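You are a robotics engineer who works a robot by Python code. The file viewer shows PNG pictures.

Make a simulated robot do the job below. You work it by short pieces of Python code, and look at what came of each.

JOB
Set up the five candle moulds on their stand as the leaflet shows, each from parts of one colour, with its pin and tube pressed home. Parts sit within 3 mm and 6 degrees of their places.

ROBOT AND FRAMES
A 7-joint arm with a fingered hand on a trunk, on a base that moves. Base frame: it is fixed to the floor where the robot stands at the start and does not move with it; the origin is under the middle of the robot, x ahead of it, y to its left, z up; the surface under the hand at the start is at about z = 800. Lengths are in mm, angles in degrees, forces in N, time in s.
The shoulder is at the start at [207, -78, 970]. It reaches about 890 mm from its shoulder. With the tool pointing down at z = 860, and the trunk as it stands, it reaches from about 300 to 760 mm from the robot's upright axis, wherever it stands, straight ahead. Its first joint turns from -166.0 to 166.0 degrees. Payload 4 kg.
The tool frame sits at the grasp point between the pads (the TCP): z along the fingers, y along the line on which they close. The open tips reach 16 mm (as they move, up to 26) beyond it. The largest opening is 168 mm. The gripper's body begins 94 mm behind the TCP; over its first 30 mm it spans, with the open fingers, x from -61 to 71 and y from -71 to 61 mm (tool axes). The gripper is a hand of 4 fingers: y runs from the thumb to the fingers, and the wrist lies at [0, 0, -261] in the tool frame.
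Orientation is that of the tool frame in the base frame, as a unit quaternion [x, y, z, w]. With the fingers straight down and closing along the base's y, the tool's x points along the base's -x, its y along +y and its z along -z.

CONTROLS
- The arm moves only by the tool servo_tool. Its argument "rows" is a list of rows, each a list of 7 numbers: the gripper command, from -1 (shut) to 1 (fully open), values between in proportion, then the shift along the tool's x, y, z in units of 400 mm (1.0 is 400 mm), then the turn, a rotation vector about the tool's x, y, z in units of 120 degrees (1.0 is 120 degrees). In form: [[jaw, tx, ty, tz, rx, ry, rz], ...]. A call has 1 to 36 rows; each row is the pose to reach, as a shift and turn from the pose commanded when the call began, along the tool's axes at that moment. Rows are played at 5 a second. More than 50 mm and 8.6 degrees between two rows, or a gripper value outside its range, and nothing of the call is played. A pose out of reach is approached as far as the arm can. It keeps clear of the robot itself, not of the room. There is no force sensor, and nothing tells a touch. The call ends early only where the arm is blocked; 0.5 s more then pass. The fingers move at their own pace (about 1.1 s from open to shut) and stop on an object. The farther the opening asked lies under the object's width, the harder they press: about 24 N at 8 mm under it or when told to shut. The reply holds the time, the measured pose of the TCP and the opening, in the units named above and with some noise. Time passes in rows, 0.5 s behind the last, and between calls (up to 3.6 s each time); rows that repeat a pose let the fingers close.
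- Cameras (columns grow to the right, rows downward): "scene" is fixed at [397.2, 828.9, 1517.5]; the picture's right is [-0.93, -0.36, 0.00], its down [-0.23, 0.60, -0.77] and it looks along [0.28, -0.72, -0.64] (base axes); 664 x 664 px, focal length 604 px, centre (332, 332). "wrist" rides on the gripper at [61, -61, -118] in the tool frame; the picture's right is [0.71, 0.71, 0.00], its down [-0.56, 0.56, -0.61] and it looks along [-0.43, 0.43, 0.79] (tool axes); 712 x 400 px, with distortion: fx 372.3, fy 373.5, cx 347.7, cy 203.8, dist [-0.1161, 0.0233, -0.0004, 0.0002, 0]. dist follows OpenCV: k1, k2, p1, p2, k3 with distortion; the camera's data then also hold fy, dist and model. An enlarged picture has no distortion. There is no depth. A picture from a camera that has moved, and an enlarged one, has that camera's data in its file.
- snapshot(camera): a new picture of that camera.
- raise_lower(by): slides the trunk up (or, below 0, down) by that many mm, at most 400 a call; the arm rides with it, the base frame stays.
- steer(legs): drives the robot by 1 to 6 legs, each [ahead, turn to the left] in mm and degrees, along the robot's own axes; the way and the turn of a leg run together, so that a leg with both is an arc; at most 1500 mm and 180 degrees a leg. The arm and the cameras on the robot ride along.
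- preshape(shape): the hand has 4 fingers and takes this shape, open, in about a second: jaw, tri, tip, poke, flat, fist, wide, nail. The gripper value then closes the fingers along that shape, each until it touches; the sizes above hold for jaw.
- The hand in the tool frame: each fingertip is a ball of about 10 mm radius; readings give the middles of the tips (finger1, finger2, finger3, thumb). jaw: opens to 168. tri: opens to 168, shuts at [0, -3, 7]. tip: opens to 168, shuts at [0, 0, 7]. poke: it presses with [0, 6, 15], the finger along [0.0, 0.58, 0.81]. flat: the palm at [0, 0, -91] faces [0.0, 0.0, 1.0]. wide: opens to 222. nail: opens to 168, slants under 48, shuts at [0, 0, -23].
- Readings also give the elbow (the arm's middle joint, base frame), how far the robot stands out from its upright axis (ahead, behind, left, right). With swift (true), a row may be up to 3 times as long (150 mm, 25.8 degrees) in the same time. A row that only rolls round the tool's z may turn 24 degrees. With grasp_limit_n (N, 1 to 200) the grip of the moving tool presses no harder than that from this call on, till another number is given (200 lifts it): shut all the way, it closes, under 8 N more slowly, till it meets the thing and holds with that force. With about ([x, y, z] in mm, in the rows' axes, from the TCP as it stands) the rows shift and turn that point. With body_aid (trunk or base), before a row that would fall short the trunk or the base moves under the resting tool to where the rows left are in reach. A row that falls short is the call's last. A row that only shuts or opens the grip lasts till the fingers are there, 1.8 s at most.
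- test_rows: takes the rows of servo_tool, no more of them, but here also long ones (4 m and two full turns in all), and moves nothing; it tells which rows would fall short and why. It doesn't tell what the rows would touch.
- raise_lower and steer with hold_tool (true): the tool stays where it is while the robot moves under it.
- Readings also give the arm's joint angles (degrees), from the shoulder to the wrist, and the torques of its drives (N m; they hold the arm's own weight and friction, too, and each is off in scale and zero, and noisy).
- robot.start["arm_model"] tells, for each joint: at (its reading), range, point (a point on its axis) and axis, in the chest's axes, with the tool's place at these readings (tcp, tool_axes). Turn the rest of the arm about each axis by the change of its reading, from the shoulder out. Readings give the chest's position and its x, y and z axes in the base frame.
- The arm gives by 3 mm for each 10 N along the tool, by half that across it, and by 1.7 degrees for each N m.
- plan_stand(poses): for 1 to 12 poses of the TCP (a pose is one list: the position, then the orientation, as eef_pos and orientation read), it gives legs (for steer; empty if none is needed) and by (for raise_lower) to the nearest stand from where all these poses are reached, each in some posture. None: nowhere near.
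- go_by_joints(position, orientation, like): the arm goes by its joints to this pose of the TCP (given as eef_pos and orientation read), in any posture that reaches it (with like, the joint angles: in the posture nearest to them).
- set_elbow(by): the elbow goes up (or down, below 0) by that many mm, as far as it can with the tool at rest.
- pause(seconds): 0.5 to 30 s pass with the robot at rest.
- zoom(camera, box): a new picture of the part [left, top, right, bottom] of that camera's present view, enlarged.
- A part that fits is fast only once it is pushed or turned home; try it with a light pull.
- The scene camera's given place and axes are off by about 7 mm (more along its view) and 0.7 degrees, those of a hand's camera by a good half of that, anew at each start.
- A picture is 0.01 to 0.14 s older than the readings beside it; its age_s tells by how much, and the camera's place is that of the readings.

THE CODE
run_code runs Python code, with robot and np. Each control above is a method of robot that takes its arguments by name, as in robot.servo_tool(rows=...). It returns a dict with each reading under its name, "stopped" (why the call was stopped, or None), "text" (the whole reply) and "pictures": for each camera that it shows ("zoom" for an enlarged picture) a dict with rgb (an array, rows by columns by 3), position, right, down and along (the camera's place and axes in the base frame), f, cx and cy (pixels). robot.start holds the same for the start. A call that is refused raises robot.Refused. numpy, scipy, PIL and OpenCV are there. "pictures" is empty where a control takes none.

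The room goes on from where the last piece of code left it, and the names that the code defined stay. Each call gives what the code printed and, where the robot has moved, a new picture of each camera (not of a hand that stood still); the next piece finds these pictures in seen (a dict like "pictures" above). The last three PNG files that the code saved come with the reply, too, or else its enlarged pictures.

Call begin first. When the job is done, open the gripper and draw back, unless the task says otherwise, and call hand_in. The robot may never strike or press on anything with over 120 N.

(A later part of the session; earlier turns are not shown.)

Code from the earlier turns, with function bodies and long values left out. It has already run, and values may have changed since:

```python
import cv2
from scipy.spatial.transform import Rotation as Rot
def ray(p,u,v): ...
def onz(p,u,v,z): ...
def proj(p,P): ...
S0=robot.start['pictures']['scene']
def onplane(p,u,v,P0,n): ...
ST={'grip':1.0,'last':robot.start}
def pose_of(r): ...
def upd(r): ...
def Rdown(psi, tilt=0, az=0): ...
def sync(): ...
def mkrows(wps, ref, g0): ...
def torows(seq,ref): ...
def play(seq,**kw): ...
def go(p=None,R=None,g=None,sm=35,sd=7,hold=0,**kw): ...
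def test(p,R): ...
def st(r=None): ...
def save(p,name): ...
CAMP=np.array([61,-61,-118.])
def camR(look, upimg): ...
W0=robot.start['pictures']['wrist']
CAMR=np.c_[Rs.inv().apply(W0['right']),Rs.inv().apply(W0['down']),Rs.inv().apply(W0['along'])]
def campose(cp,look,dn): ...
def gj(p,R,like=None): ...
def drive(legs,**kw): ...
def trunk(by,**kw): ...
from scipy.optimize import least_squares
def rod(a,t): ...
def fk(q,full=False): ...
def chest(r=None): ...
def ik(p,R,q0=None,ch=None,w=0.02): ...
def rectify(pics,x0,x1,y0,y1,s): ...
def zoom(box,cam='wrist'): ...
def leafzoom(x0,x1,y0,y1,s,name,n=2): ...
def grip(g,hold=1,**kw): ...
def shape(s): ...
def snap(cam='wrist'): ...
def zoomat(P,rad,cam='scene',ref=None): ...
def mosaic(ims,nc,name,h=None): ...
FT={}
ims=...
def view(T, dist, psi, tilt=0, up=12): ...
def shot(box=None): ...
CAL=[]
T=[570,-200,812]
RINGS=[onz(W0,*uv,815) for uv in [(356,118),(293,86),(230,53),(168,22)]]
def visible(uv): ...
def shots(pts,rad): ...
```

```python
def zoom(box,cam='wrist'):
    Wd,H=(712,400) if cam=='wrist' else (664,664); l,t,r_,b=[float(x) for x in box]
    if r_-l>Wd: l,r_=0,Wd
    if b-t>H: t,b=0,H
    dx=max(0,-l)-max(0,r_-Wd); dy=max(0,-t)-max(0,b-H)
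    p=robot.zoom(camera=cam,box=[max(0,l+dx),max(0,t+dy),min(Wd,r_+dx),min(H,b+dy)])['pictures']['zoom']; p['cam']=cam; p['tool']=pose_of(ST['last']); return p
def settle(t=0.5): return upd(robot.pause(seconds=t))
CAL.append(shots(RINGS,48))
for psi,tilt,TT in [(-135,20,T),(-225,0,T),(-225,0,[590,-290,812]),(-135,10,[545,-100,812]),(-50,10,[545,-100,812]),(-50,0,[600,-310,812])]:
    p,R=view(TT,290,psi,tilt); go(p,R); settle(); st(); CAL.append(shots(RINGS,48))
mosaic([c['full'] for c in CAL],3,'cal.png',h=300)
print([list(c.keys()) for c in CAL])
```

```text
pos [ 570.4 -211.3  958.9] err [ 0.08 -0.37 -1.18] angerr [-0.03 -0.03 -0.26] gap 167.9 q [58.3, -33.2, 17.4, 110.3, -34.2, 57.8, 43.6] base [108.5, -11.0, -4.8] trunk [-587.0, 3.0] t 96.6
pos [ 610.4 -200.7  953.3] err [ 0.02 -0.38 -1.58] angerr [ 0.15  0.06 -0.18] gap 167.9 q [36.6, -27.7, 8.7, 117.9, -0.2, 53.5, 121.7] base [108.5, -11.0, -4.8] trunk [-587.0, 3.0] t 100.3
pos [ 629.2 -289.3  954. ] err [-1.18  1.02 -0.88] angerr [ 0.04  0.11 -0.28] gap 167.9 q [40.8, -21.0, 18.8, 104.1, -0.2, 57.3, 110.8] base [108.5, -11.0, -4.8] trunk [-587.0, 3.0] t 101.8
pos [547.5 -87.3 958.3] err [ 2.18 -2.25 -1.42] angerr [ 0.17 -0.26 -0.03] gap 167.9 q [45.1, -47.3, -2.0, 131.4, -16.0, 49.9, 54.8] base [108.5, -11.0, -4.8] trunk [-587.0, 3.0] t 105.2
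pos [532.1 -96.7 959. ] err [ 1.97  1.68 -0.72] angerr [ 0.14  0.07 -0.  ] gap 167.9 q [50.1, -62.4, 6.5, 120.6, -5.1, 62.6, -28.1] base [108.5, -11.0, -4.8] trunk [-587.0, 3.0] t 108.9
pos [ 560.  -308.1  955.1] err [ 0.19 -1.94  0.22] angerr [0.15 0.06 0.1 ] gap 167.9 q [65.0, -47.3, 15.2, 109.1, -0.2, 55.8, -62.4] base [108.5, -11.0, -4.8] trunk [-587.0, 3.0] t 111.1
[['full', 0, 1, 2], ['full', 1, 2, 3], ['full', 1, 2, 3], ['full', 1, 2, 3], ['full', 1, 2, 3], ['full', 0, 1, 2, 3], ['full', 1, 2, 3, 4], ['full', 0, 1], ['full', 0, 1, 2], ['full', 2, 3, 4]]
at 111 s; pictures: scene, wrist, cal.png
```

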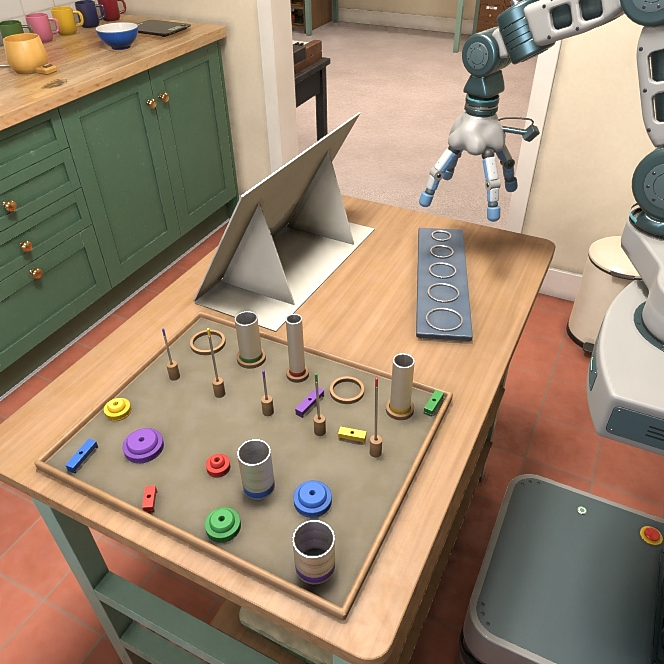

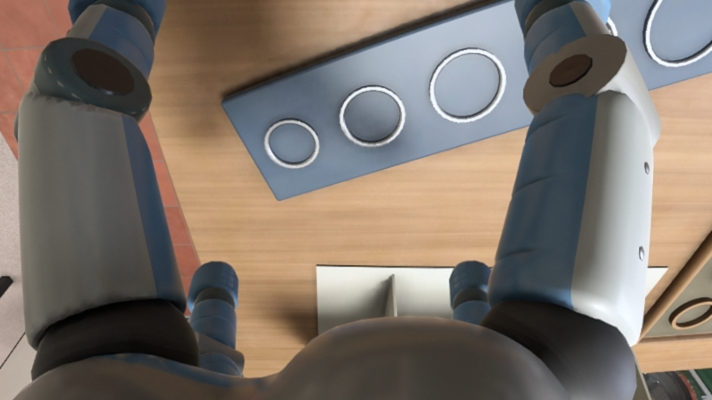

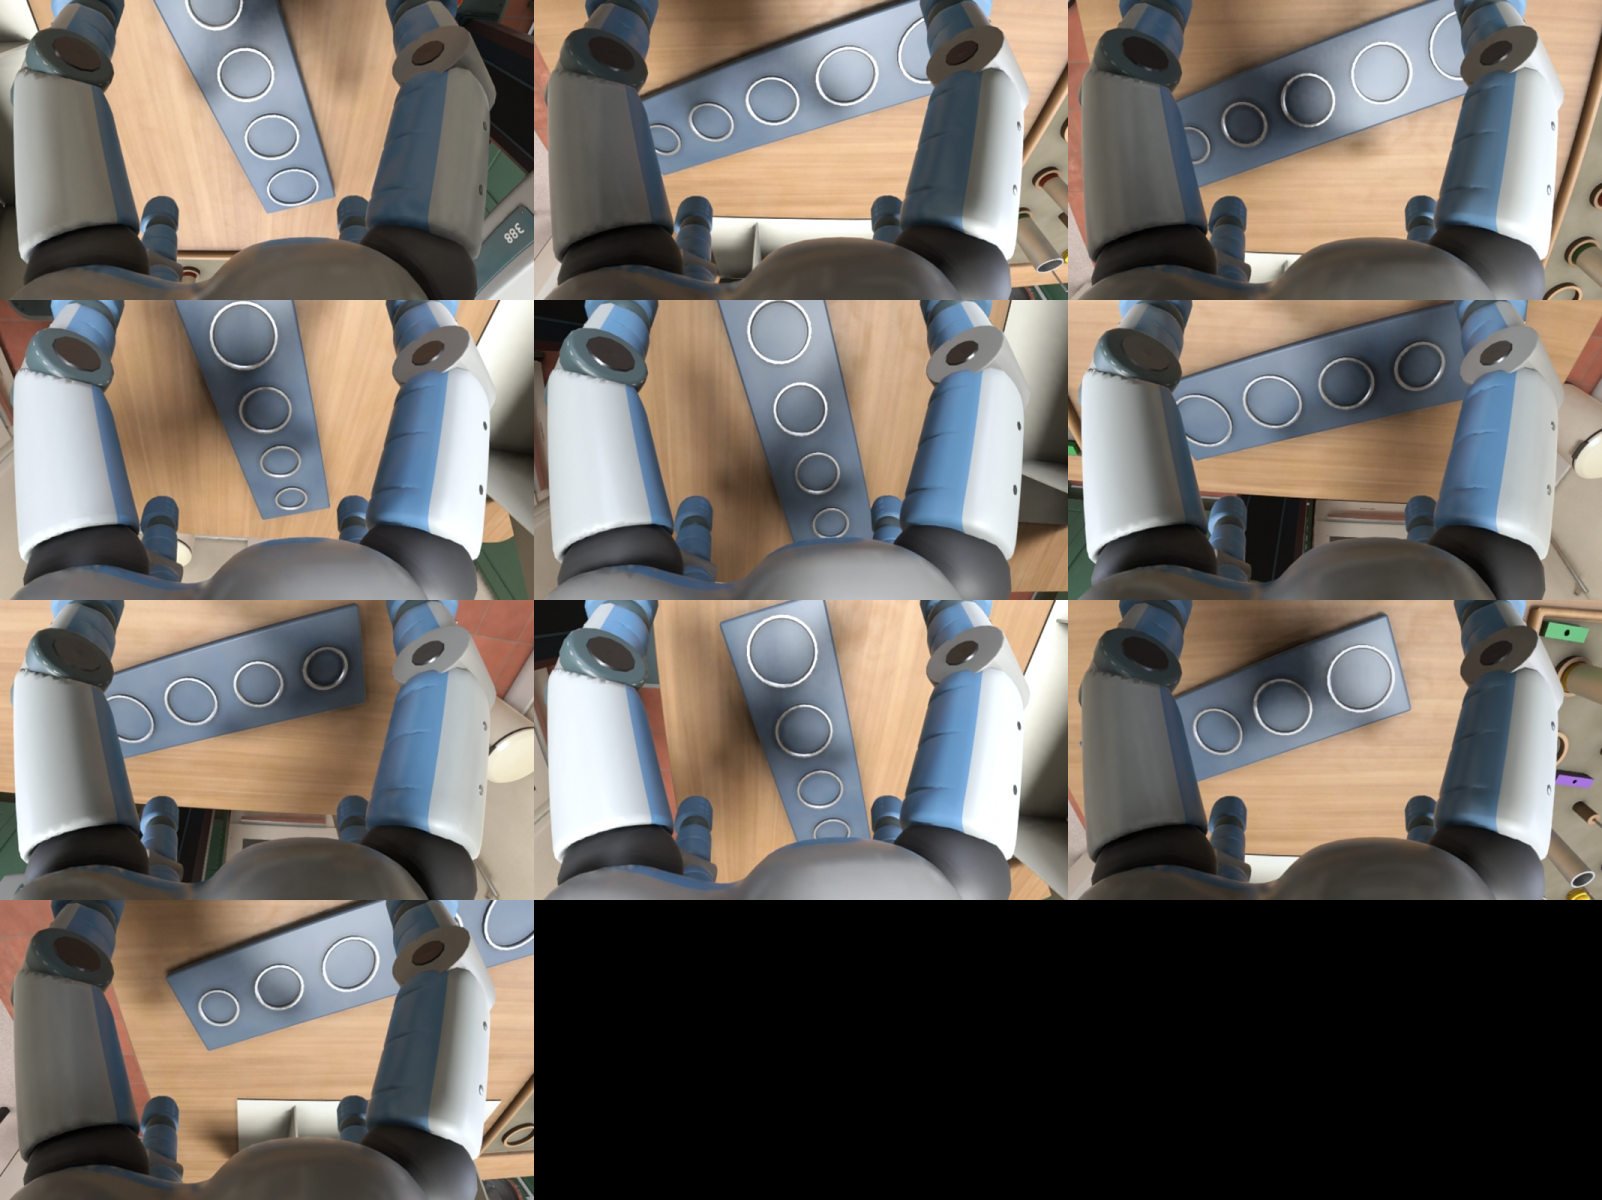

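```python
from scipy.ndimage import map_coordinates, gaussian_filter
CC={'wrist':np.zeros(6),'scene':np.zeros(6)}
def fix(p,c=None):
    if p.get('fixed'): p=p['raw']
    cam=p.get('cam') or ('scene' if abs(p['position'][2]-1517.5)<0.2 and abs(p['position'][1]-828.9)<0.2 else 'wrist')
    c=CC[cam] if c is None else c
    M=np.c_[p['right'],p['down'],p['along']]; U,_,Vt=np.linalg.svd(M); M=U@Vt
    M2=M@Rot.from_rotvec(np.radians(c[3:6])).as_matrix()
    o=dict(p); o.update(position=np.array(p['position'])+M@c[:3],right=M2[:,0],down=M2[:,1],along=M2[:,2],fixed=True,raw=p); return o
def rays(p,uv):
    uv=np.atleast_2d(uv).astype(float)
    if p.get('dist') is not None:
        K=np.array([[p['f'],0,p['cx']],[0,p.get('fy',p['f']),p['cy']],[0,0,1.]])
        xy=cv2.undistortPointsIter(uv[:,None,:],K,np.array(p['dist'],float),None,None,(3,50,1e-9))[:,0]
    else: xy=(uv-[p['cx'],p['cy']])/[p['f'],p.get('fy',p['f'])]
    d=xy[:,:1]*p['right']+xy[:,1:]*p['down']+p['along']; return d/np.linalg.norm(d,axis=1)[:,None]
def back(p,uv,P0,n=(0,0,1)):
    d=rays(p,uv); n=np.array(n,float); t=((np.array(P0)-p['position'])@n)/(d@n); return p['position']+d*t[:,None]
def basis(n):
    n=np.array(n,float);n/=np.linalg.norm(n); a=np.array([1.,0,0])-n*n[0]; a/=np.linalg.norm(a); return a,np.cross(n,a),n
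def circ(C,r,th,n=(0,0,1)):
    a,b,n=basis(n); return np.array(C)+np.multiply.outer(r*np.cos(th),a)+np.multiply.outer(r*np.sin(th),b)
def gray(p): return np.asarray(p['rgb'],float).mean(2)
def samp(I,uv): return map_coordinates(I,[uv[...,1],uv[...,0]],order=1,mode='constant',cval=np.nan)
def edges(p,I,C,r,w,pol,th=None,n=(0,0,1),minstr=0,sig=1.0):
    # pol=-1: darker outward; returns uv of edge points
    th=np.linspace(0,2*np.pi,120,endpoint=False) if th is None else th
    uv0=proj(p,circ(C,r,th,n)); uv1=proj(p,circ(C,r+0.5,th,n)); t=proj(p,circ(C,r,th+0.01,n))-uv0
    nn=np.c_[t[:,1],-t[:,0]]; nn/=np.linalg.norm(nn,axis=1)[:,None]; nn*=np.sign(((uv1-uv0)*nn).sum(1))[:,None]
    sc=p['f']/((np.array(C)-p['position'])@p['along']); s=np.arange(-w*sc,w*sc+.01,0.25)
    UV=uv0[:,None]+s[None,:,None]*nn[:,None]
    if I.ndim==3:
        g=np.sqrt(sum(np.gradient(samp(gaussian_filter(I[...,k],sig),UV),axis=1)**2 for k in range(I.shape[2])))*4
    else:
        g=np.gradient(samp(gaussian_filter(I,sig),UV),axis=1)*4; g=np.abs(g) if pol==0 else g*pol
    g=np.nan_to_num(g,nan=-1); g=gaussian_filter(g,(0,2)); k=g.argmax(1); ok=(k>1)&(k<len(s)-2)&(g.max(1)>minstr)
    return UV[np.arange(len(th)),k][ok],g.max(1)[ok]
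def coarse(p,I,C,rs,rng,pol,step=0.5,d=0.6,th=None):
    th=np.linspace(0,2*np.pi,48,endpoint=False) if th is None else th; I=gaussian_filter(I,1.5); best=(-1e9,)
    g=np.arange(-rng,rng+.01,step); D=np.array([[x,y,0] for x in g for y in g])
    for r in rs:
        a=(circ(C,r+d,th)[None]+D[:,None]);b=(circ(C,r-d,th)[None]+D[:,None])
        v=(samp(I,proj(p,a.reshape(-1,3)))-samp(I,proj(p,b.reshape(-1,3)))).reshape(len(D),-1)
        v=np.abs(v) if pol==0 else v*pol
        sc=np.clip(np.nan_to_num(v),-30,30).mean(1); k=sc.argmax()
        if sc[k]>best[0]: best=(sc[k],np.array(C)+D[k],r)
    return best
def fitc(P,r=None):
    f=lambda x:np.linalg.norm(P[:,:2]-x[:2],axis=1)-(x[2] if r is None else r)
    x0=np.r_[P[:,:2].mean(0),np.linalg.norm(P[:,:2]-P[:,:2].mean(0),axis=1).mean()]
    s=least_squares(f,x0,loss='cauchy',f_scale=0.2); return s.x,np.median(np.abs(s.fun))
RR0=[35,31.5,28,24.5,21.5]
OBS=[]
for j,c in enumerate(CAL):
    for i,p in c.items():
        if i=='full': continue
        I=gray(p); b=coarse(p,I,RINGS[i],np.arange(RR0[i]-3,RR0[i]+3,0.5),9,-1,step=0.75)
        uv,s=edges(p,I,b[1],b[2],1.2,-1,minstr=3); x,e=fitc(back(p,uv,RINGS[i])); print(j,i,round(b[0],1),x,round(e,2),len(uv))
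        OBS.append((p,i,uv))
```

```text
0 0 30.0 [540.55 -63.    33.62] 0.09 120
0 1 30.0 [ 562.44 -144.95   30.6 ] 0.09 120
0 2 30.0 [ 582.78 -221.13   27.54] 0.08 120
1 1 30.0 [ 557.29 -147.04   30.39] 0.07 118
1 2 30.0 [ 577.71 -222.93   27.43] 0.06 120
1 3 30.0 [ 596.52 -293.12   24.54] 0.07 112
2 1 30.0 [ 555.48 -145.89   30.44] 0.08 120
2 2 30.0 [ 575.82 -222.18   27.57] 0.08 120
2 3 29.5 [ 594.62 -292.41   24.72] 0.04 120
3 1 30.0 [ 556.74 -141.34   30.45] 0.1 120
3 2 30.0 [ 577.04 -217.11   27.57] 0.05 119
3 3 29.8 [ 595.92 -286.91   24.49] 0.06 100
4 1 28.1 [ 557.28 -140.11   30.4 ] 0.08 114
4 2 30.0 [ 577.7  -216.09   27.4 ] 0.07 120
4 3 30.0 [ 596.49 -286.28   24.58] 0.07 119
5 0 22.9 [540.49 -59.91  32.73] 0.18 89
5 1 30.0 [ 561.66 -140.95   30.42] 0.06 106
5 2 30.0 [ 581.89 -216.86   27.52] 0.06 120
5 3 30.0 [ 600.54 -286.6    24.54] 0.04 120
6 1 21.4 [ 561.44 -139.43   30.37] 0.08 81
6 2 30.0 [ 581.72 -215.35   27.51] 0.05 120
6 3 30.0 [ 600.53 -285.62   24.5 ] 0.06 109
6 4 29.7 [ 617.65 -349.93   21.66] 0.03 120
7 0 30.0 [536.14 -59.55  33.33] 0.08 120
7 1 30.0 [ 557.95 -141.2    30.52] 0.07 120
8 0 30.0 [535.08 -65.26  33.6 ] 0.07 120
8 1 30.0 [ 557.13 -147.57   30.68] 0.05 120
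8 2 30.0 [ 577.87 -223.91   27.67] 0.07 116
9 2 30.0 [ 577.35 -220.45   27.46] 0.07 120
9 3 30.0 [ 596.17 -290.53   24.45] 0.06 120
9 4 30.0 [ 613.39 -354.91   21.51] 0.06 119
at 111 s; pictures: none, as the robot has not moved
```

```python
def ringres(x,split=False):
    c=x[:6];z=x[6];out=[]
    for p,i,uv in OBS:
        P=back(fix(p,c),uv,[0,0,z]); out.append(np.linalg.norm(P[:,:2]-x[7+3*i:9+3*i],axis=1)-x[9+3*i])
    return out if split else np.concatenate(out)
x0=np.r_[np.zeros(6),815,np.concatenate([[*RINGS[i][:2],33.5-3*i] for i in range(5)])]
s=least_squares(ringres,x0,loss='cauchy',f_scale=0.2); X=s.x; print(X[:7]); print(X[7:].reshape(5,3))
for p,i,uv in OBS:
    x,e=fitc(back(fix(p,X[:6]),uv,[0,0,X[6]])); print(i,x-X[7+3*i:10+3*i],p['tool'][0])
```

```text
[  2.21   5.84   0.27   0.23   0.09   0.06 821.64]
[[ 538.52  -63.34   33.04]
 [ 559.91 -144.39   30.01]
 [ 579.94 -219.23   27.08]
 [ 598.3  -288.33   24.15]
 [ 615.27 -351.76   21.27]]
0 [-0.03  0.01 -0.03] [ 565.7 -239.6  952.6]
1 [0.13 0.63 0.07] [ 565.7 -239.6  952.6]
2 [0.16 0.57 0.04] [ 565.7 -239.6  952.6]
1 [-0.26 -0.87 -0.06] [ 529.9 -195.4  952.2]
2 [-0.25 -0.81 -0.09] [ 529.9 -195.4  952.2]
3 [-0.2  -0.77 -0.03] [ 529.9 -195.4  952.2]
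1 [-0.15 -0.05 -0.1 ] [ 577.4 -200.2  959.6]
2 [-0.25 -0.18 -0.01] [ 577.4 -200.2  959.6]
3 [-0.22  0.02  0.09] [ 577.4 -200.2  959.6]
1 [-0.28  0.23 -0.  ] [ 571.8 -159.1  954. ]
2 [-0.28  0.5   0.06] [ 571.8 -159.1  954. ]
3 [-0.05  1.01 -0.08] [ 571.8 -159.1  954. ]
1 [ 0.33 -0.8  -0.14] [ 570.4 -211.3  958.9]
2 [ 0.33 -0.55 -0.2 ] [ 570.4 -211.3  958.9]
3 [ 0.35 -0.26 -0.06] [ 570.4 -211.3  958.9]
0 [ 0.72 -1.57 -0.93] [ 610.4 -200.7  953.3]
1 [ 0.04 -0.17 -0.09] [ 610.4 -200.7  953.3]
2 [-0.14 -0.09  0.03] [ 610.4 -200.7  953.3]
3 [-0.18  0.2   0.04] [ 610.4 -200.7  953.3]
1 [ 0.17 -0.11 -0.12] [ 629.2 -289.3  954. ]
2 [ 0.08  0.05 -0.03] [ 629.2 -289.3  954. ]
3 [ 0.15 -0.06 -0.02] [ 629.2 -289.3  954. ]
4 [ 0.   -0.05  0.08] [ 629.2 -289.3  954. ]
0 [ 0.5   0.17 -0.25] [547.5 -87.3 958.3]
1 [ 0.55  0.97 -0.03] [547.5 -87.3 958.3]
0 [-0.08 -0.01  0.02] [532.1 -96.7 959. ]
1 [0.15 0.06 0.14] [532.1 -96.7 959. ]
2 [ 0.42 -0.07  0.08] [532.1 -96.7 959. ]
2 [-0.   0.1  0. ] [ 560.  -308.1  955.1]
3 [ 0.11  0.04 -0.07] [ 560.  -308.1  955.1]
4 [ 0.02  0.06 -0.11] [ 560.  -308.1  955.1]
at 111 s; pictures: none, as the robot has not moved
```

```python
for c in CAL:
    p=c['full']; t,R=p['tool']; M=np.c_[p['right'],p['down'],p['along']]
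    k=[v for kk,v in c.items() if kk!='full'][0]
    print(R.inv().apply(p['position']-t),np.degrees(Rot.from_matrix(CAMR.T@R.as_matrix().T@M).as_rotvec()),k['position']-p['position'],k['f'],k['cx'],k['cy'],k.get('fy'),k['rgb'].shape,p['age_s'],k['age_s'])
OBS=[o for o in OBS if len(o[2])>95]
def fixf(p,c):
    o=fix(p,c[:6]); o['f']=p['f']*(1+c[6]/100); o['fy']=p['f']*(1+c[6]/100+c[7]/100); return o
def ringres2(x):
    c=np.r_[x[:6],x[-2:]];z=x[6];out=[]
    for p,i,uv in OBS:
        P=back(fixf(p,c),uv,[0,0,z]); out.append(np.linalg.norm(P[:,:2]-x[7+3*i:9+3*i],axis=1)-x[9+3*i])
    return np.concatenate(out)
s=least_squares(ringres,X); print(s.x[:7],s.fun.std())
s=least_squares(ringres2,np.r_[X,0,0]); X2=s.x; print(X2[:7],X2[-2:],s.fun.std()); print(X2[7:-2].reshape(5,3))
for p,i,uv in OBS:
    x,e=fitc(back(fixf(p,np.r_[X2[:6],X2[-2:]]),uv,[0,0,X2[6]])); print(i,x-X2[7+3*i:10+3*i],p['tool'][0])
```

```text
[  60.65  -62.1  -120.35] [ 0.07  0.04 -0.03] [0. 0. 0.] 1467.1 168.8 19.2 None (398, 712, 3) 0.035 0.035
[  60.2   -60.95 -119.62] [-0.14  0.09 -0.03] [0. 0. 0.] 1060.5 150.3 483.4 None (398, 712, 3) 0.015 0.015
[  62.15  -62.19 -118.18] [-0.23  0.    0.09] [0. 0. 0.] 1076.4 147.3 494.5 None (398, 712, 3) 0.022 0.022
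[  61.36  -61.12 -118.57] [0.06 0.08 0.01] [0. 0. 0.] 966.0 404.5 555.6 None (398, 712, 3) 0.035 0.035
[  61.57  -60.17 -117.99] [0.12 0.16 0.  ] [0. 0. 0.] 1018.5 404.5 584.6 None (398, 712, 3) 0.018 0.018
[  61.37  -62.33 -118.49] [-0.1   0.04  0.1 ] [0. 0. 0.] 1155.8 879.4 323.6 None (398, 712, 3) 0.033 0.033
[  61.77  -62.51 -118.66] [-0.01 -0.01 -0.12] [0. 0. 0.] 1138.6 905.1 337.0 None (398, 712, 3) 0.026 0.026
[  61.96  -61.04 -117.28] [ 0.08 -0.03 -0.09] [0. 0. 0.] 1027.9 401.9 547.9 None (398, 712, 3) 0.026 0.026
[  60.23  -62.38 -119.77] [-0.01  0.22 -0.04] [0. 0. 0.] 1092.9 230.7 484.1 None (398, 712, 3) 0.041 0.041
[  62.2   -59.42 -118.19] [-0.14  0.01  0.05] [0. 0. 0.] 997.9 23.2 517.2 None (398, 712, 3) 0.047 0.047
[  1.78   5.79   0.35   0.25   0.16   0.16 821.23] 0.3683950050837661
[  1.92   7.08  -0.56   0.47   0.13   0.17 821.12] [ 0.52 -0.47] 0.35938864635088036
[[ 538.74  -63.09   33.02]
 [ 560.   -144.25   30.06]
 [ 579.93 -219.27   27.12]
 [ 598.23 -288.43   24.19]
 [ 615.25 -351.82   21.3 ]]
0 [-0.05  0.03 -0.06] [ 565.7 -239.6  952.6]
1 [0.08 0.71 0.04] [ 565.7 -239.6  952.6]
2 [0.11 0.58 0.05] [ 565.7 -239.6  952.6]
1 [-0.23 -0.88 -0.03] [ 529.9 -195.4  952.2]
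2 [-0.19 -0.75 -0.09] [ 529.9 -195.4  952.2]
3 [-0.16 -0.59 -0.08] [ 529.9 -195.4  952.2]
1 [-0.32 -0.04 -0.04] [ 577.4 -200.2  959.6]
2 [-0.35 -0.1   0.  ] [ 577.4 -200.2  959.6]
3 [-0.29  0.16  0.08] [ 577.4 -200.2  959.6]
1 [-0.28  0.28  0.04] [ 571.8 -159.1  954. ]
2 [-0.25  0.4   0.05] [ 571.8 -159.1  954. ]
3 [-0.07  0.85 -0.13] [ 571.8 -159.1  954. ]
1 [ 0.37 -0.48 -0.08] [ 570.4 -211.3  958.9]
2 [ 0.35 -0.5  -0.18] [ 570.4 -211.3  958.9]
3 [ 0.3  -0.41 -0.09] [ 570.4 -211.3  958.9]
1 [-0.02 -0.34 -0.12] [ 610.4 -200.7  953.3]
2 [-0.22 -0.11  0.04] [ 610.4 -200.7  953.3]
3 [-0.25  0.1   0.09] [ 610.4 -200.7  953.3]
2 [ 0.13  0.04 -0.05] [ 629.2 -289.3  954. ]
3 [ 0.19 -0.01 -0.02] [ 629.2 -289.3  954. ]
4 [-0.07 -0.14  0.11] [ 629.2 -289.3  954. ]
0 [ 0.38  0.12 -0.12] [547.5 -87.3 958.3]
1 [ 0.44  0.69 -0.04] [547.5 -87.3 958.3]
0 [-0.32 -0.16  0.14] [532.1 -96.7 959. ]
1 [-0.01 -0.04  0.13] [532.1 -96.7 959. ]
2 [0.29 0.08 0.04] [532.1 -96.7 959. ]
2 [0.13 0.35 0.05] [ 560.  -308.1  955.1]
3 [ 0.27  0.2  -0.07] [ 560.  -308.1  955.1]
4 [ 0.08  0.15 -0.12] [ 560.  -308.1  955.1]
at 111 s; pictures: none, as the robot has not moved
```

```python
def fromtool(p,t,R):
    o=dict(p); M=R.as_matrix()@CAMR; o.update(position=t+R.apply(CAMP),right=M[:,0],down=M[:,1],along=M[:,2],cam='wrist'); return o
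OBS0=OBS
def mix(p,a):
    q=fromtool(p,*p['tool']); o=dict(q)
    for k in ['position','right','down','along']: o[k]=a*q[k]+(1-a)*np.array(p[k])
    return o
for a in (0,0.25,0.5,0.75,1):
    OBS=[(mix(p,a),i,uv) for p,i,uv in OBS0]
    s=least_squares(ringres,X); print(a,s.x[:7],s.fun.std())
OBS=OBS0
# per-view PnP against the ring model
for c in CAL:
    p=c['full']; t,R=p['tool']; a,M=fk(p['q']); cc,C=chest(); 
    print('fk-tcp',cc+C@a-t,np.degrees(Rot.from_matrix(C@M@R.as_matrix().T).as_rotvec()),' cam-tcp',p['position']-R.apply(CAMP)-t)
```

```text
0 [  1.78   5.79   0.35   0.25   0.16   0.16 821.23] 0.3683950050837661
0.25 [  2.18   5.62   0.39   0.28   0.08   0.19 820.34] 0.3219737056163586
0.5 [  2.58   5.47   0.44   0.32  -0.     0.21 819.45] 0.32738707120329447
0.75 [  2.95   5.35   0.49   0.36  -0.08   0.24 818.56] 0.3825070108025497
1 [  3.32   5.24   0.53   0.41  -0.16   0.26 817.67] 0.47020635892267393
fk-tcp [-0.19 -0.2   0.96] [-0.08 -0.    0.01]  cam-tcp [ 0.98 -0.63  2.34]
fk-tcp [0.33 1.57 2.12] [ 0.06 -0.06  0.11]  cam-tcp [ 0.54 -0.59  1.62]
fk-tcp [-1.12  1.1   1.09] [ 0.05 -0.24  0.03]  cam-tcp [-1.52  0.11  0.69]
fk-tcp [-0.54  0.67  0.62] [ 0.04  0.06 -0.19]  cam-tcp [0.17 0.34 0.58]
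fk-tcp [0.19 1.26 0.93] [ 0.14 -0.09  0.07]  cam-tcp [ 1.   -0.17 -0.07]
fk-tcp [0.51 1.31 1.82] [-0.    0.01 -0.06]  cam-tcp [1.21 0.68 0.49]
fk-tcp [-0.02  1.02  0.51] [0.14 0.03 0.05]  cam-tcp [1.62 0.52 0.66]
fk-tcp [-1.62  1.96  0.27] [ 0.07  0.21 -0.04]  cam-tcp [ 0.66  0.82 -0.58]
fk-tcp [-0.89  0.3   0.84] [ 0.04 -0.02 -0.08]  cam-tcp [-0.25 -1.51  1.82]
fk-tcp [-0.56  2.18  0.07] [-0.   -0.01 -0.03]  cam-tcp [0.44 1.94 0.2 ]
at 111 s; pictures: none, as the robot has not moved
```

```python
VL=[(40,0,T),(-50,0,T),(-50,18,T),(-135,0,T),(-135,20,T),(-225,0,T),(-225,0,[590,-290,812]),(-135,10,[545,-100,812]),(-50,10,[545,-100,812]),(-50,0,[600,-310,812])]
cc,C=chest()
for c,(psi,tilt,TT) in zip(CAL,VL):
    a,M=fk(c['full']['q'])
    for k,p in c.items():
        p['cmd']=view(TT,290,psi,tilt); p['fk']=(cc+C@a,Rot.from_matrix(C@M))
def mixw(p,w):
    S=[p,fromtool(p,*p['tool']),fromtool(p,*p['cmd']),fromtool(p,*p['fk'])]; o=dict(S[1])
    for k in ['position','right','down','along']: o[k]=sum(a*np.array(s[k]) for a,s in zip(w,S))/sum(w)
    return o
for w in [(1,0,0,0),(0,1,0,0),(0,0,1,0),(0,0,0,1),(1,1,0,0),(1,1,1,0),(1,1,0,1),(1,1,1,1),(0,0,1,1),(1,1,0,2),(1,0,0,1)]:
    OBS=[(mixw(p,w),i,uv) for p,i,uv in OBS0]
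    s=least_squares(ringres,X); print(w,s.x[:7],round(s.fun.std(),3),s.x[13:16])
OBS=OBS0
```

```text
(1, 0, 0, 0) [  1.78   5.79   0.35   0.25   0.16   0.16 821.23] 0.368 [ 579.93 -219.27   27.1 ]
(0, 1, 0, 0) [  3.32   5.24   0.53   0.41  -0.16   0.26 817.67] 0.47 [ 578.86 -219.55   27.28]
(0, 0, 1, 0) [  1.16   6.7   -0.27   0.37   0.4   -0.15 821.45] 0.728 [ 578.83 -220.     27.16]
(0, 0, 0, 1) [  1.41   3.14   0.16  -0.15   0.24   0.23 819.68] 0.336 [ 578.76 -218.48   27.23]
(1, 1, 0, 0) [  2.58   5.47   0.44   0.32  -0.     0.21 819.45] 0.327 [ 579.39 -219.41   27.19]
(1, 1, 1, 0) [  2.16   5.86   0.22   0.34   0.12   0.09 820.1 ] 0.346 [ 579.21 -219.61   27.18]
(1, 1, 0, 1) [  2.18   4.67   0.35   0.16   0.08   0.22 819.52] 0.198 [ 579.18 -219.1    27.2 ]
(1, 1, 1, 1) [  1.97   5.17   0.21   0.21   0.15   0.13 819.99] 0.272 [ 579.1  -219.33   27.19]
(0, 0, 1, 1) [  1.33   4.9   -0.04   0.11   0.31   0.04 820.55] 0.452 [ 578.8  -219.24   27.2 ]
(1, 1, 0, 2) [  1.98   4.28   0.3    0.08   0.12   0.22 819.55] 0.177 [ 579.08 -218.95   27.21]
(1, 0, 0, 1) [  1.6    4.45   0.25   0.05   0.2    0.2  820.45] 0.202 [ 579.35 -218.88   27.16]
at 111 s; pictures: none, as the robot has not moved
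```

```python
LOG=[]; CH=[]
def upd(r):
    if 'eef_pos' in r:
        ST['last']=r; e={k:v for k,v in r.items() if k not in('pictures','text')}
        w=r.get('pictures',{}).get('wrist')
        if w: e['wp']={k:w[k] for k in('position','right','down','along')}
        LOG.append(e)
        key=(np.array(r['robot x, y, heading']),r['trunk travel left (down, up)'][0])
        if CH and (np.abs(key[0]-CH[0][0][0])*[1,1,4]).max()<0.9 and abs(key[1]-CH[0][0][1])<0.5:
            if np.abs(chest(r)[0]-CH[-1][1][0]).max()>0.15: CH.append((key,chest(r)))
        else: CH[:]=[(key,chest(r))]
    return r
def chestavg():
    return np.mean([c[1][0] for c in CH],0),Rot.from_matrix([c[1][1] for c in CH]).mean().as_matrix()
upd(ST['last'])
def campose2tool(w):
    M=np.c_[w['right'],w['down'],w['along']]; R=Rot.from_matrix(M@CAMR.T); return np.array(w['position'])-R.apply(CAMP),R
def sources(r=None,w=None):
    r=r or ST['last']; w=w or r.get('pictures',{}).get('wrist') or snap_raw(); c,C=chestavg(); a,M=fk(r['joint angles'])
    return [campose2tool(w),pose_of(r),(c+C@a,Rot.from_matrix(C@M))]
WT=np.array([1,1,1.5])
def fuse(S): return sum(a*s[0] for a,s in zip(WT,S))/WT.sum(),Rot.concatenate([s[1] for s in S]).mean(weights=WT)
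def tool(): return fuse(sources())
def snap_raw(): return robot.snapshot(camera='wrist')['pictures']['wrist']
def dress(p,cam):
    p=dict(p); p['cam']=cam; p['src']=sources(w=p if cam=='wrist' else None); p['tool']=fuse(p['src'])
    if cam=='wrist': p=fromtool(p,*p['tool'])
    return fix(p)
def snap(cam='wrist'): return dress(robot.snapshot(camera=cam)['pictures'][cam],cam)
def zoom(box,cam='wrist'):
    Wd,H=(712,400) if cam=='wrist' else (664,664); l,t,r_,b=[float(x) for x in box]
    if r_-l>Wd: l,r_=0,Wd
    if b-t>H: t,b=0,H
    dx=max(0,-l)-max(0,r_-Wd); dy=max(0,-t)-max(0,b-H)
    return dress(robot.zoom(camera=cam,box=[max(0,l+dx),max(0,t+dy),min(Wd,r_+dx),min(H,b+dy)])['pictures']['zoom'],cam)
def zoomat(P,rad,cam='scene',ref=None):
    ref=ref or (fix(S0) if cam=='scene' else snap('wrist'))
    uv=proj(ref,P)[0]; d=(np.array(P)-ref['position'])@ref['along']; h=rad*ref['f']/d
    a=1 if cam=='scene' else 712/400
    return zoom([uv[0]-h*a,uv[1]-h,uv[0]+h*a,uv[1]+h],cam)
def shot(): return snap()
OBS=[(mixw(p,(1,1,0,1.5)),i,uv) for p,i,uv in OBS0]
s=least_squares(ringres,X); X=s.x; CC['wrist']=X[:6].copy(); RZ=X[6]; RING=np.c_[X[7:].reshape(5,3)[:,:2],np.full(5,RZ)]; RINGR=X[7:].reshape(5,3)[:,2]
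print(X[:7],RING,RINGR,s.fun.std())
# rough part positions from the scene camera, shifted by the ring offset
off=RING[0]-onz(S0,444,319,RZ); print(off)
PX=dict(base_y=(117,405,825),base_p=(143,440,825),base_r=(217,461,825),base_g=(222,519,825),base_b=(312,493,825),
 tube_g=(251,360,812),tube_r=(297,375,812),tube_y=(399,411,812),tube_b=(258,488,808),tube_p=(314,570,808),
 pin_b=(172,364,838),pin_y=(218,380,838),pin_p=(266,398,838),pin_g=(319,418,838),pin_r=(375,439,838),
 bar_b=(81,453,820),bar_r=(149,497,820),bar_p=(309,400,820),bar_y=(352,433,820),bar_g=(434,401,820),ring_b=(208,341,812),ring_p=(347,389,812))
P0={k:onz(S0,*v)+off for k,v in PX.items()}
for k,v in P0.items(): print(k,v)
go([560,-200,1090],Rdown(-50)); go([600,230,1090],Rdown(-50,-15,-5)); settle(); st()
```

```text
[  2.07   4.44   0.32   0.12   0.1    0.22 819.54] [[ 537.93  -62.63  819.54]
 [ 559.24 -143.77  819.54]
 [ 579.12 -219.01  819.54]
 [ 597.45 -288.43  819.54]
 [ 614.13 -352.25  819.54]] [33.12 30.16 27.21 24.28 21.36] 0.18054416296279838
[19.61  1.54  0.  ]
base_y [965.66 340.77 825.  ]
base_p [886.55 385.87 825.  ]
base_r [765.58 380.63 825.  ]
base_g [712.76 461.32 825.  ]
base_b [618.46 381.94 825.  ]
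tube_g [824.99 159.63 812.  ]
tube_r [735.77 165.35 812.  ]
tube_y [552.81 182.62 812.  ]
tube_b [697.19 390.43 808.  ]
tube_p [577.57 475.05 808.  ]
pin_b [927.36 240.03 838.  ]
pin_y [837.73 245.99 838.  ]
pin_p [748.35 254.4  838.  ]
pin_g [655.93 263.32 838.  ]
pin_r [564.93 271.87 838.  ]
bar_b [959.91 435.67 820.  ]
bar_r [824.16 464.18 820.  ]
bar_p [691.41 218.56 820.  ]
bar_y [604.7 258.4 820. ]
bar_g [505.42 149.34 820.  ]
ring_b [919.94 142.08 812.  ]
ring_p [646.01 166.24 812.  ]
pos [ 603.   229.  1090.2] err [ 3.  -1.   0.2] angerr [0.1  0.   0.11] gap 167.9 q [-73.9, 55.0, 30.6, 60.4, 21.2, 103.9, -47.2] base [108.5, -11.0, -4.8] trunk [-587.0, 3.0] t 118.5
at 118 s; pictures: scene, wrist
```

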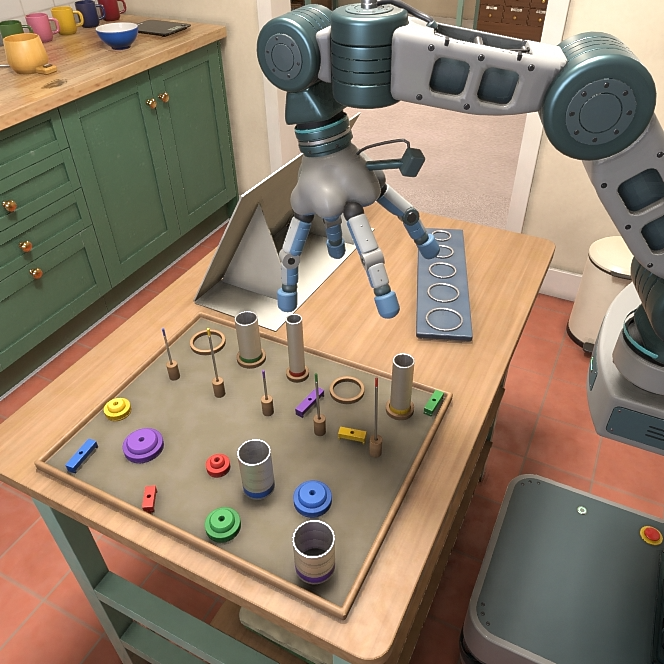

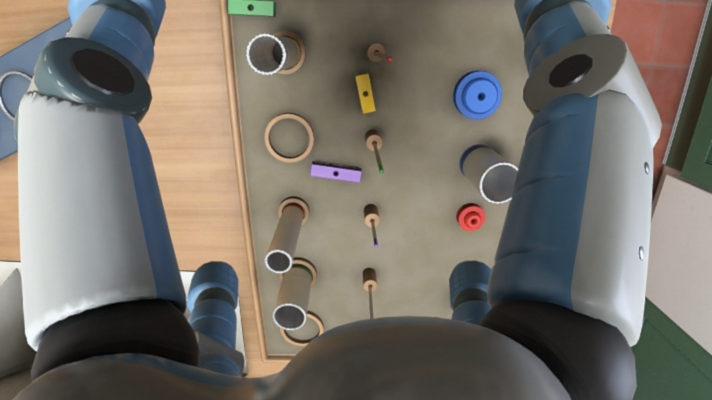

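```python
def visible(uv):
    u,v=uv; return 165<u<515 and 15<v<300 and not (v>255 and (u<245 or u>445))
def shots(pts,rad):
    W=snap(); out={'full':W}
    for i,P in (pts.items() if isinstance(pts,dict) else enumerate(pts)):
        uv=proj(W,P)[0]
        if visible(uv): out[i]=zoomat(P,rad,'wrist',W)
    return out
PV=dict(P0)
for k,z in dict(tube_g=895,tube_r=935,tube_y=915,tube_b=885,tube_p=870).items(): PV[k+'_top']=np.r_[P0[k][:2],z]
for k,z in dict(pin_g=920,pin_r=955,pin_y=935,pin_b=905,pin_p=890).items(): PV[k+'_top']=np.r_[P0[k][:2],z]
SUR=[shots(PV,45)]
for p,R in [([620,390,1060],Rdown(-50,-8,-5)),([740,330,1070],Rdown(-50,5,-5)),([760,290,1070],Rdown(20,10,30)),([600,250,1070],Rdown(20))]:
    q,e=ik(p,R); print(q,e)
    if e<1: go(p,R); settle(); st(); SUR.append(shots(PV,45))
mosaic([c['full'] for c in SUR],2,'sur.png')
print([list(c.keys()) for c in SUR])
```

```text
[-74.02  35.99  46.9   37.92  23.52 102.48 -30.07] 0.010678101025832377
pos [ 619.7  391.1 1061. ] err [-0.3  1.1  1. ] angerr [ 0.26  0.06 -0.07] gap 167.9 q [-70.3, 30.5, 45.2, 40.6, 27.6, 101.6, -32.3] base [108.5, -11.0, -4.8] trunk [-587.0, 3.0] t 120.4
[-63.28  36.01  60.38  10.54  -8.91 104.8   -9.  ] 0.065930885080088
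pos [ 741.5  329.1 1070.5] err [ 1.5 -0.9  0.5] angerr [-0.04  0.15 -0.11] gap 167.9 q [-56.5, 28.7, 50.4, 28.9, -18.9, 96.9, 1.6] base [108.5, -11.0, -4.8] trunk [-587.0, 3.0] t 122.2
[-60.08  41.04  41.23  45.85 -22.05  82.76 -73.64] 0.01235966932200011
pos [ 760.1  290.6 1068.8] err [ 0.1  0.6 -1.2] angerr [0.12 0.12 0.02] gap 167.9 q [-49.1, 31.2, 46.7, 35.6, -58.2, 86.5, -38.5] base [108.5, -11.0, -4.8] trunk [-587.0, 3.0] t 125.5
[-90.18  81.34  35.77  54.25 -66.75  89.98 -39.21] 0.03129452132285571
pos [ 603.9  248.1 1071. ] err [ 3.9 -1.9  1. ] angerr [ 0.13 -0.09 -0.3 ] gap 167.9 q [-87.6, 78.9, 35.4, 54.4, -70.8, 90.0, -35.2] base [108.5, -11.0, -4.8] trunk [-587.0, 3.0] t 127.4
[['full', 'base_r', 'base_b', 'tube_g', 'tube_r', 'tube_y', 'tube_b', 'pin_y', 'pin_p', 'pin_g', 'pin_r', 'bar_p', 'bar_y', 'ring_p', 'tube_r_top', 'tube_y_top', 'tube_b_top', 'pin_g_top', 'pin_r_top', 'pin_p_top'], ['full', 'base_p', 'base_r', 'base_g', 'base_b', 'tube_g', 'tube_b', 'tube_p', 'pin_p', 'pin_g', 'pin_r', 'bar_r', 'bar_p', 'bar_y', 'tube_b_top', 'tube_p_top', 'pin_g_top', 'pin_p_top'], ['full', 'base_y', 'base_p', 'base_r', 'tube_g', 'tube_r', 'pin_b', 'pin_y', 'pin_p', 'bar_b', 'bar_r', 'ring_b', 'tube_g_top', 'pin_y_top', 'pin_b_top', 'pin_p_top'], ['full', 'base_y', 'base_p', 'base_r', 'base_g', 'tube_b', 'pin_b', 'bar_b', 'bar_r', 'tube_b_top', 'pin_y_top'], ['full', 'base_p', 'base_r', 'base_g', 'base_b', 'tube_b', 'tube_p', 'pin_p', 'pin_g', 'pin_r', 'bar_r', 'bar_p', 'bar_y', 'tube_b_top', 'tube_p_top', 'pin_g_top', 'pin_r_top', 'pin_p_top']]
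at 127 s; pictures: scene, wrist, sur.png
```

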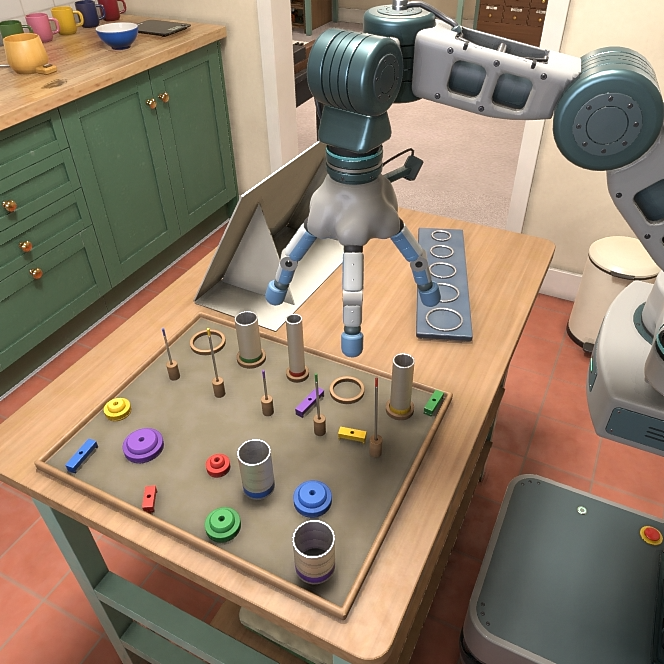

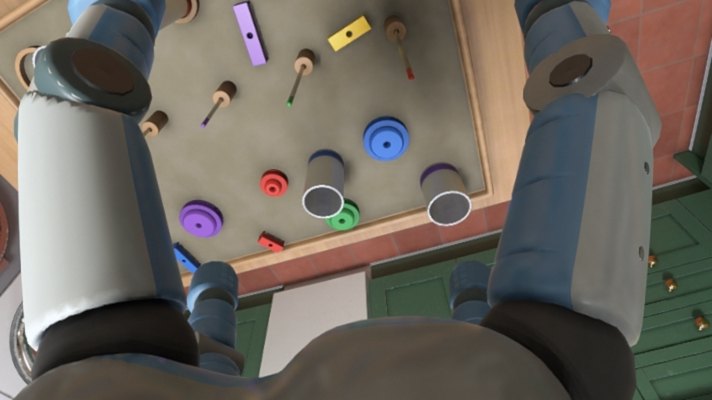

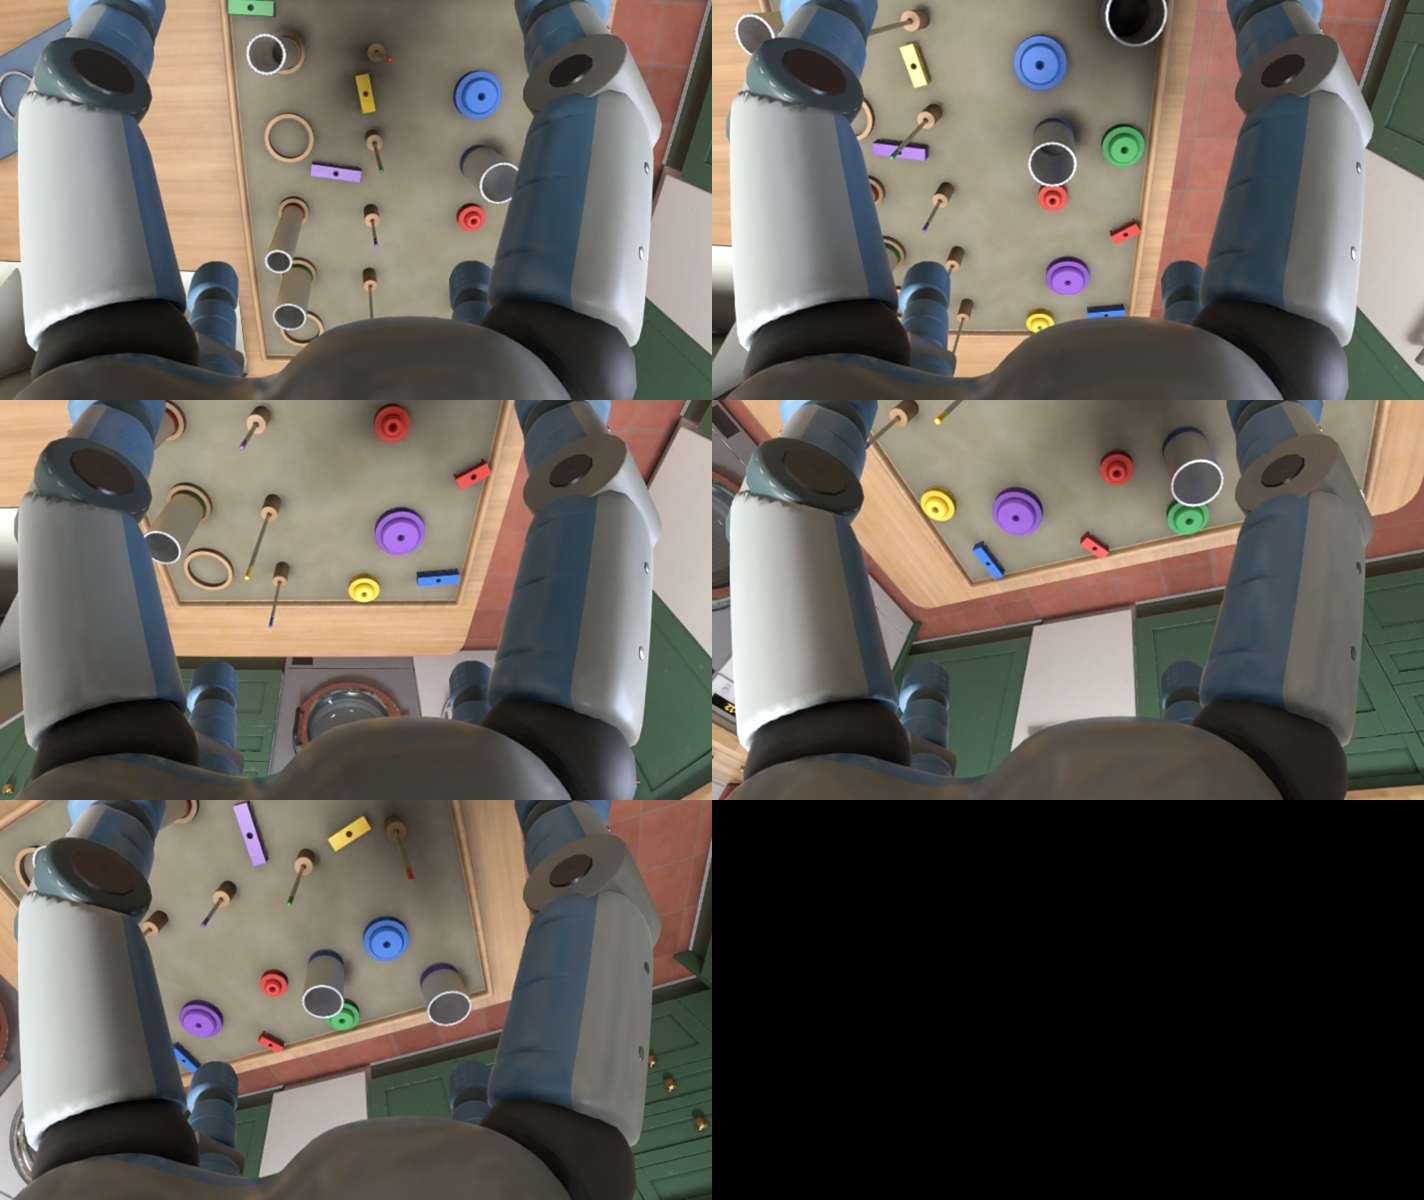

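```python
SZ={k:zoomat(P,55) for k,P in PV.items()}
SR=[zoomat(onz(S0,*uv,RZ),60) for uv in [(444,319),(443,292),(442,270),(441,251),(441,236)]]
cr=lambda p:np.asarray(p['rgb'])[:,156:556]
mosaic([SZ[k] for k in ['base_r','base_y','base_g','base_b','base_p','bar_r','bar_y','bar_g','bar_b','bar_p','pin_p','tube_p']],4,'a.png',h=450)
mosaic([cr(SUR[j][k]) for j,k in [(2,'base_r'),(2,'base_y'),(1,'base_g'),(1,'base_b'),(2,'base_p'),(2,'bar_r'),(0,'bar_y'),(0,'bar_p'),(0,'pin_g'),(0,'pin_r'),(0,'tube_y_top'),(1,'tube_b_top')]],4,'b.png')
```

```text
at 127 s; pictures: a.png, b.png
```

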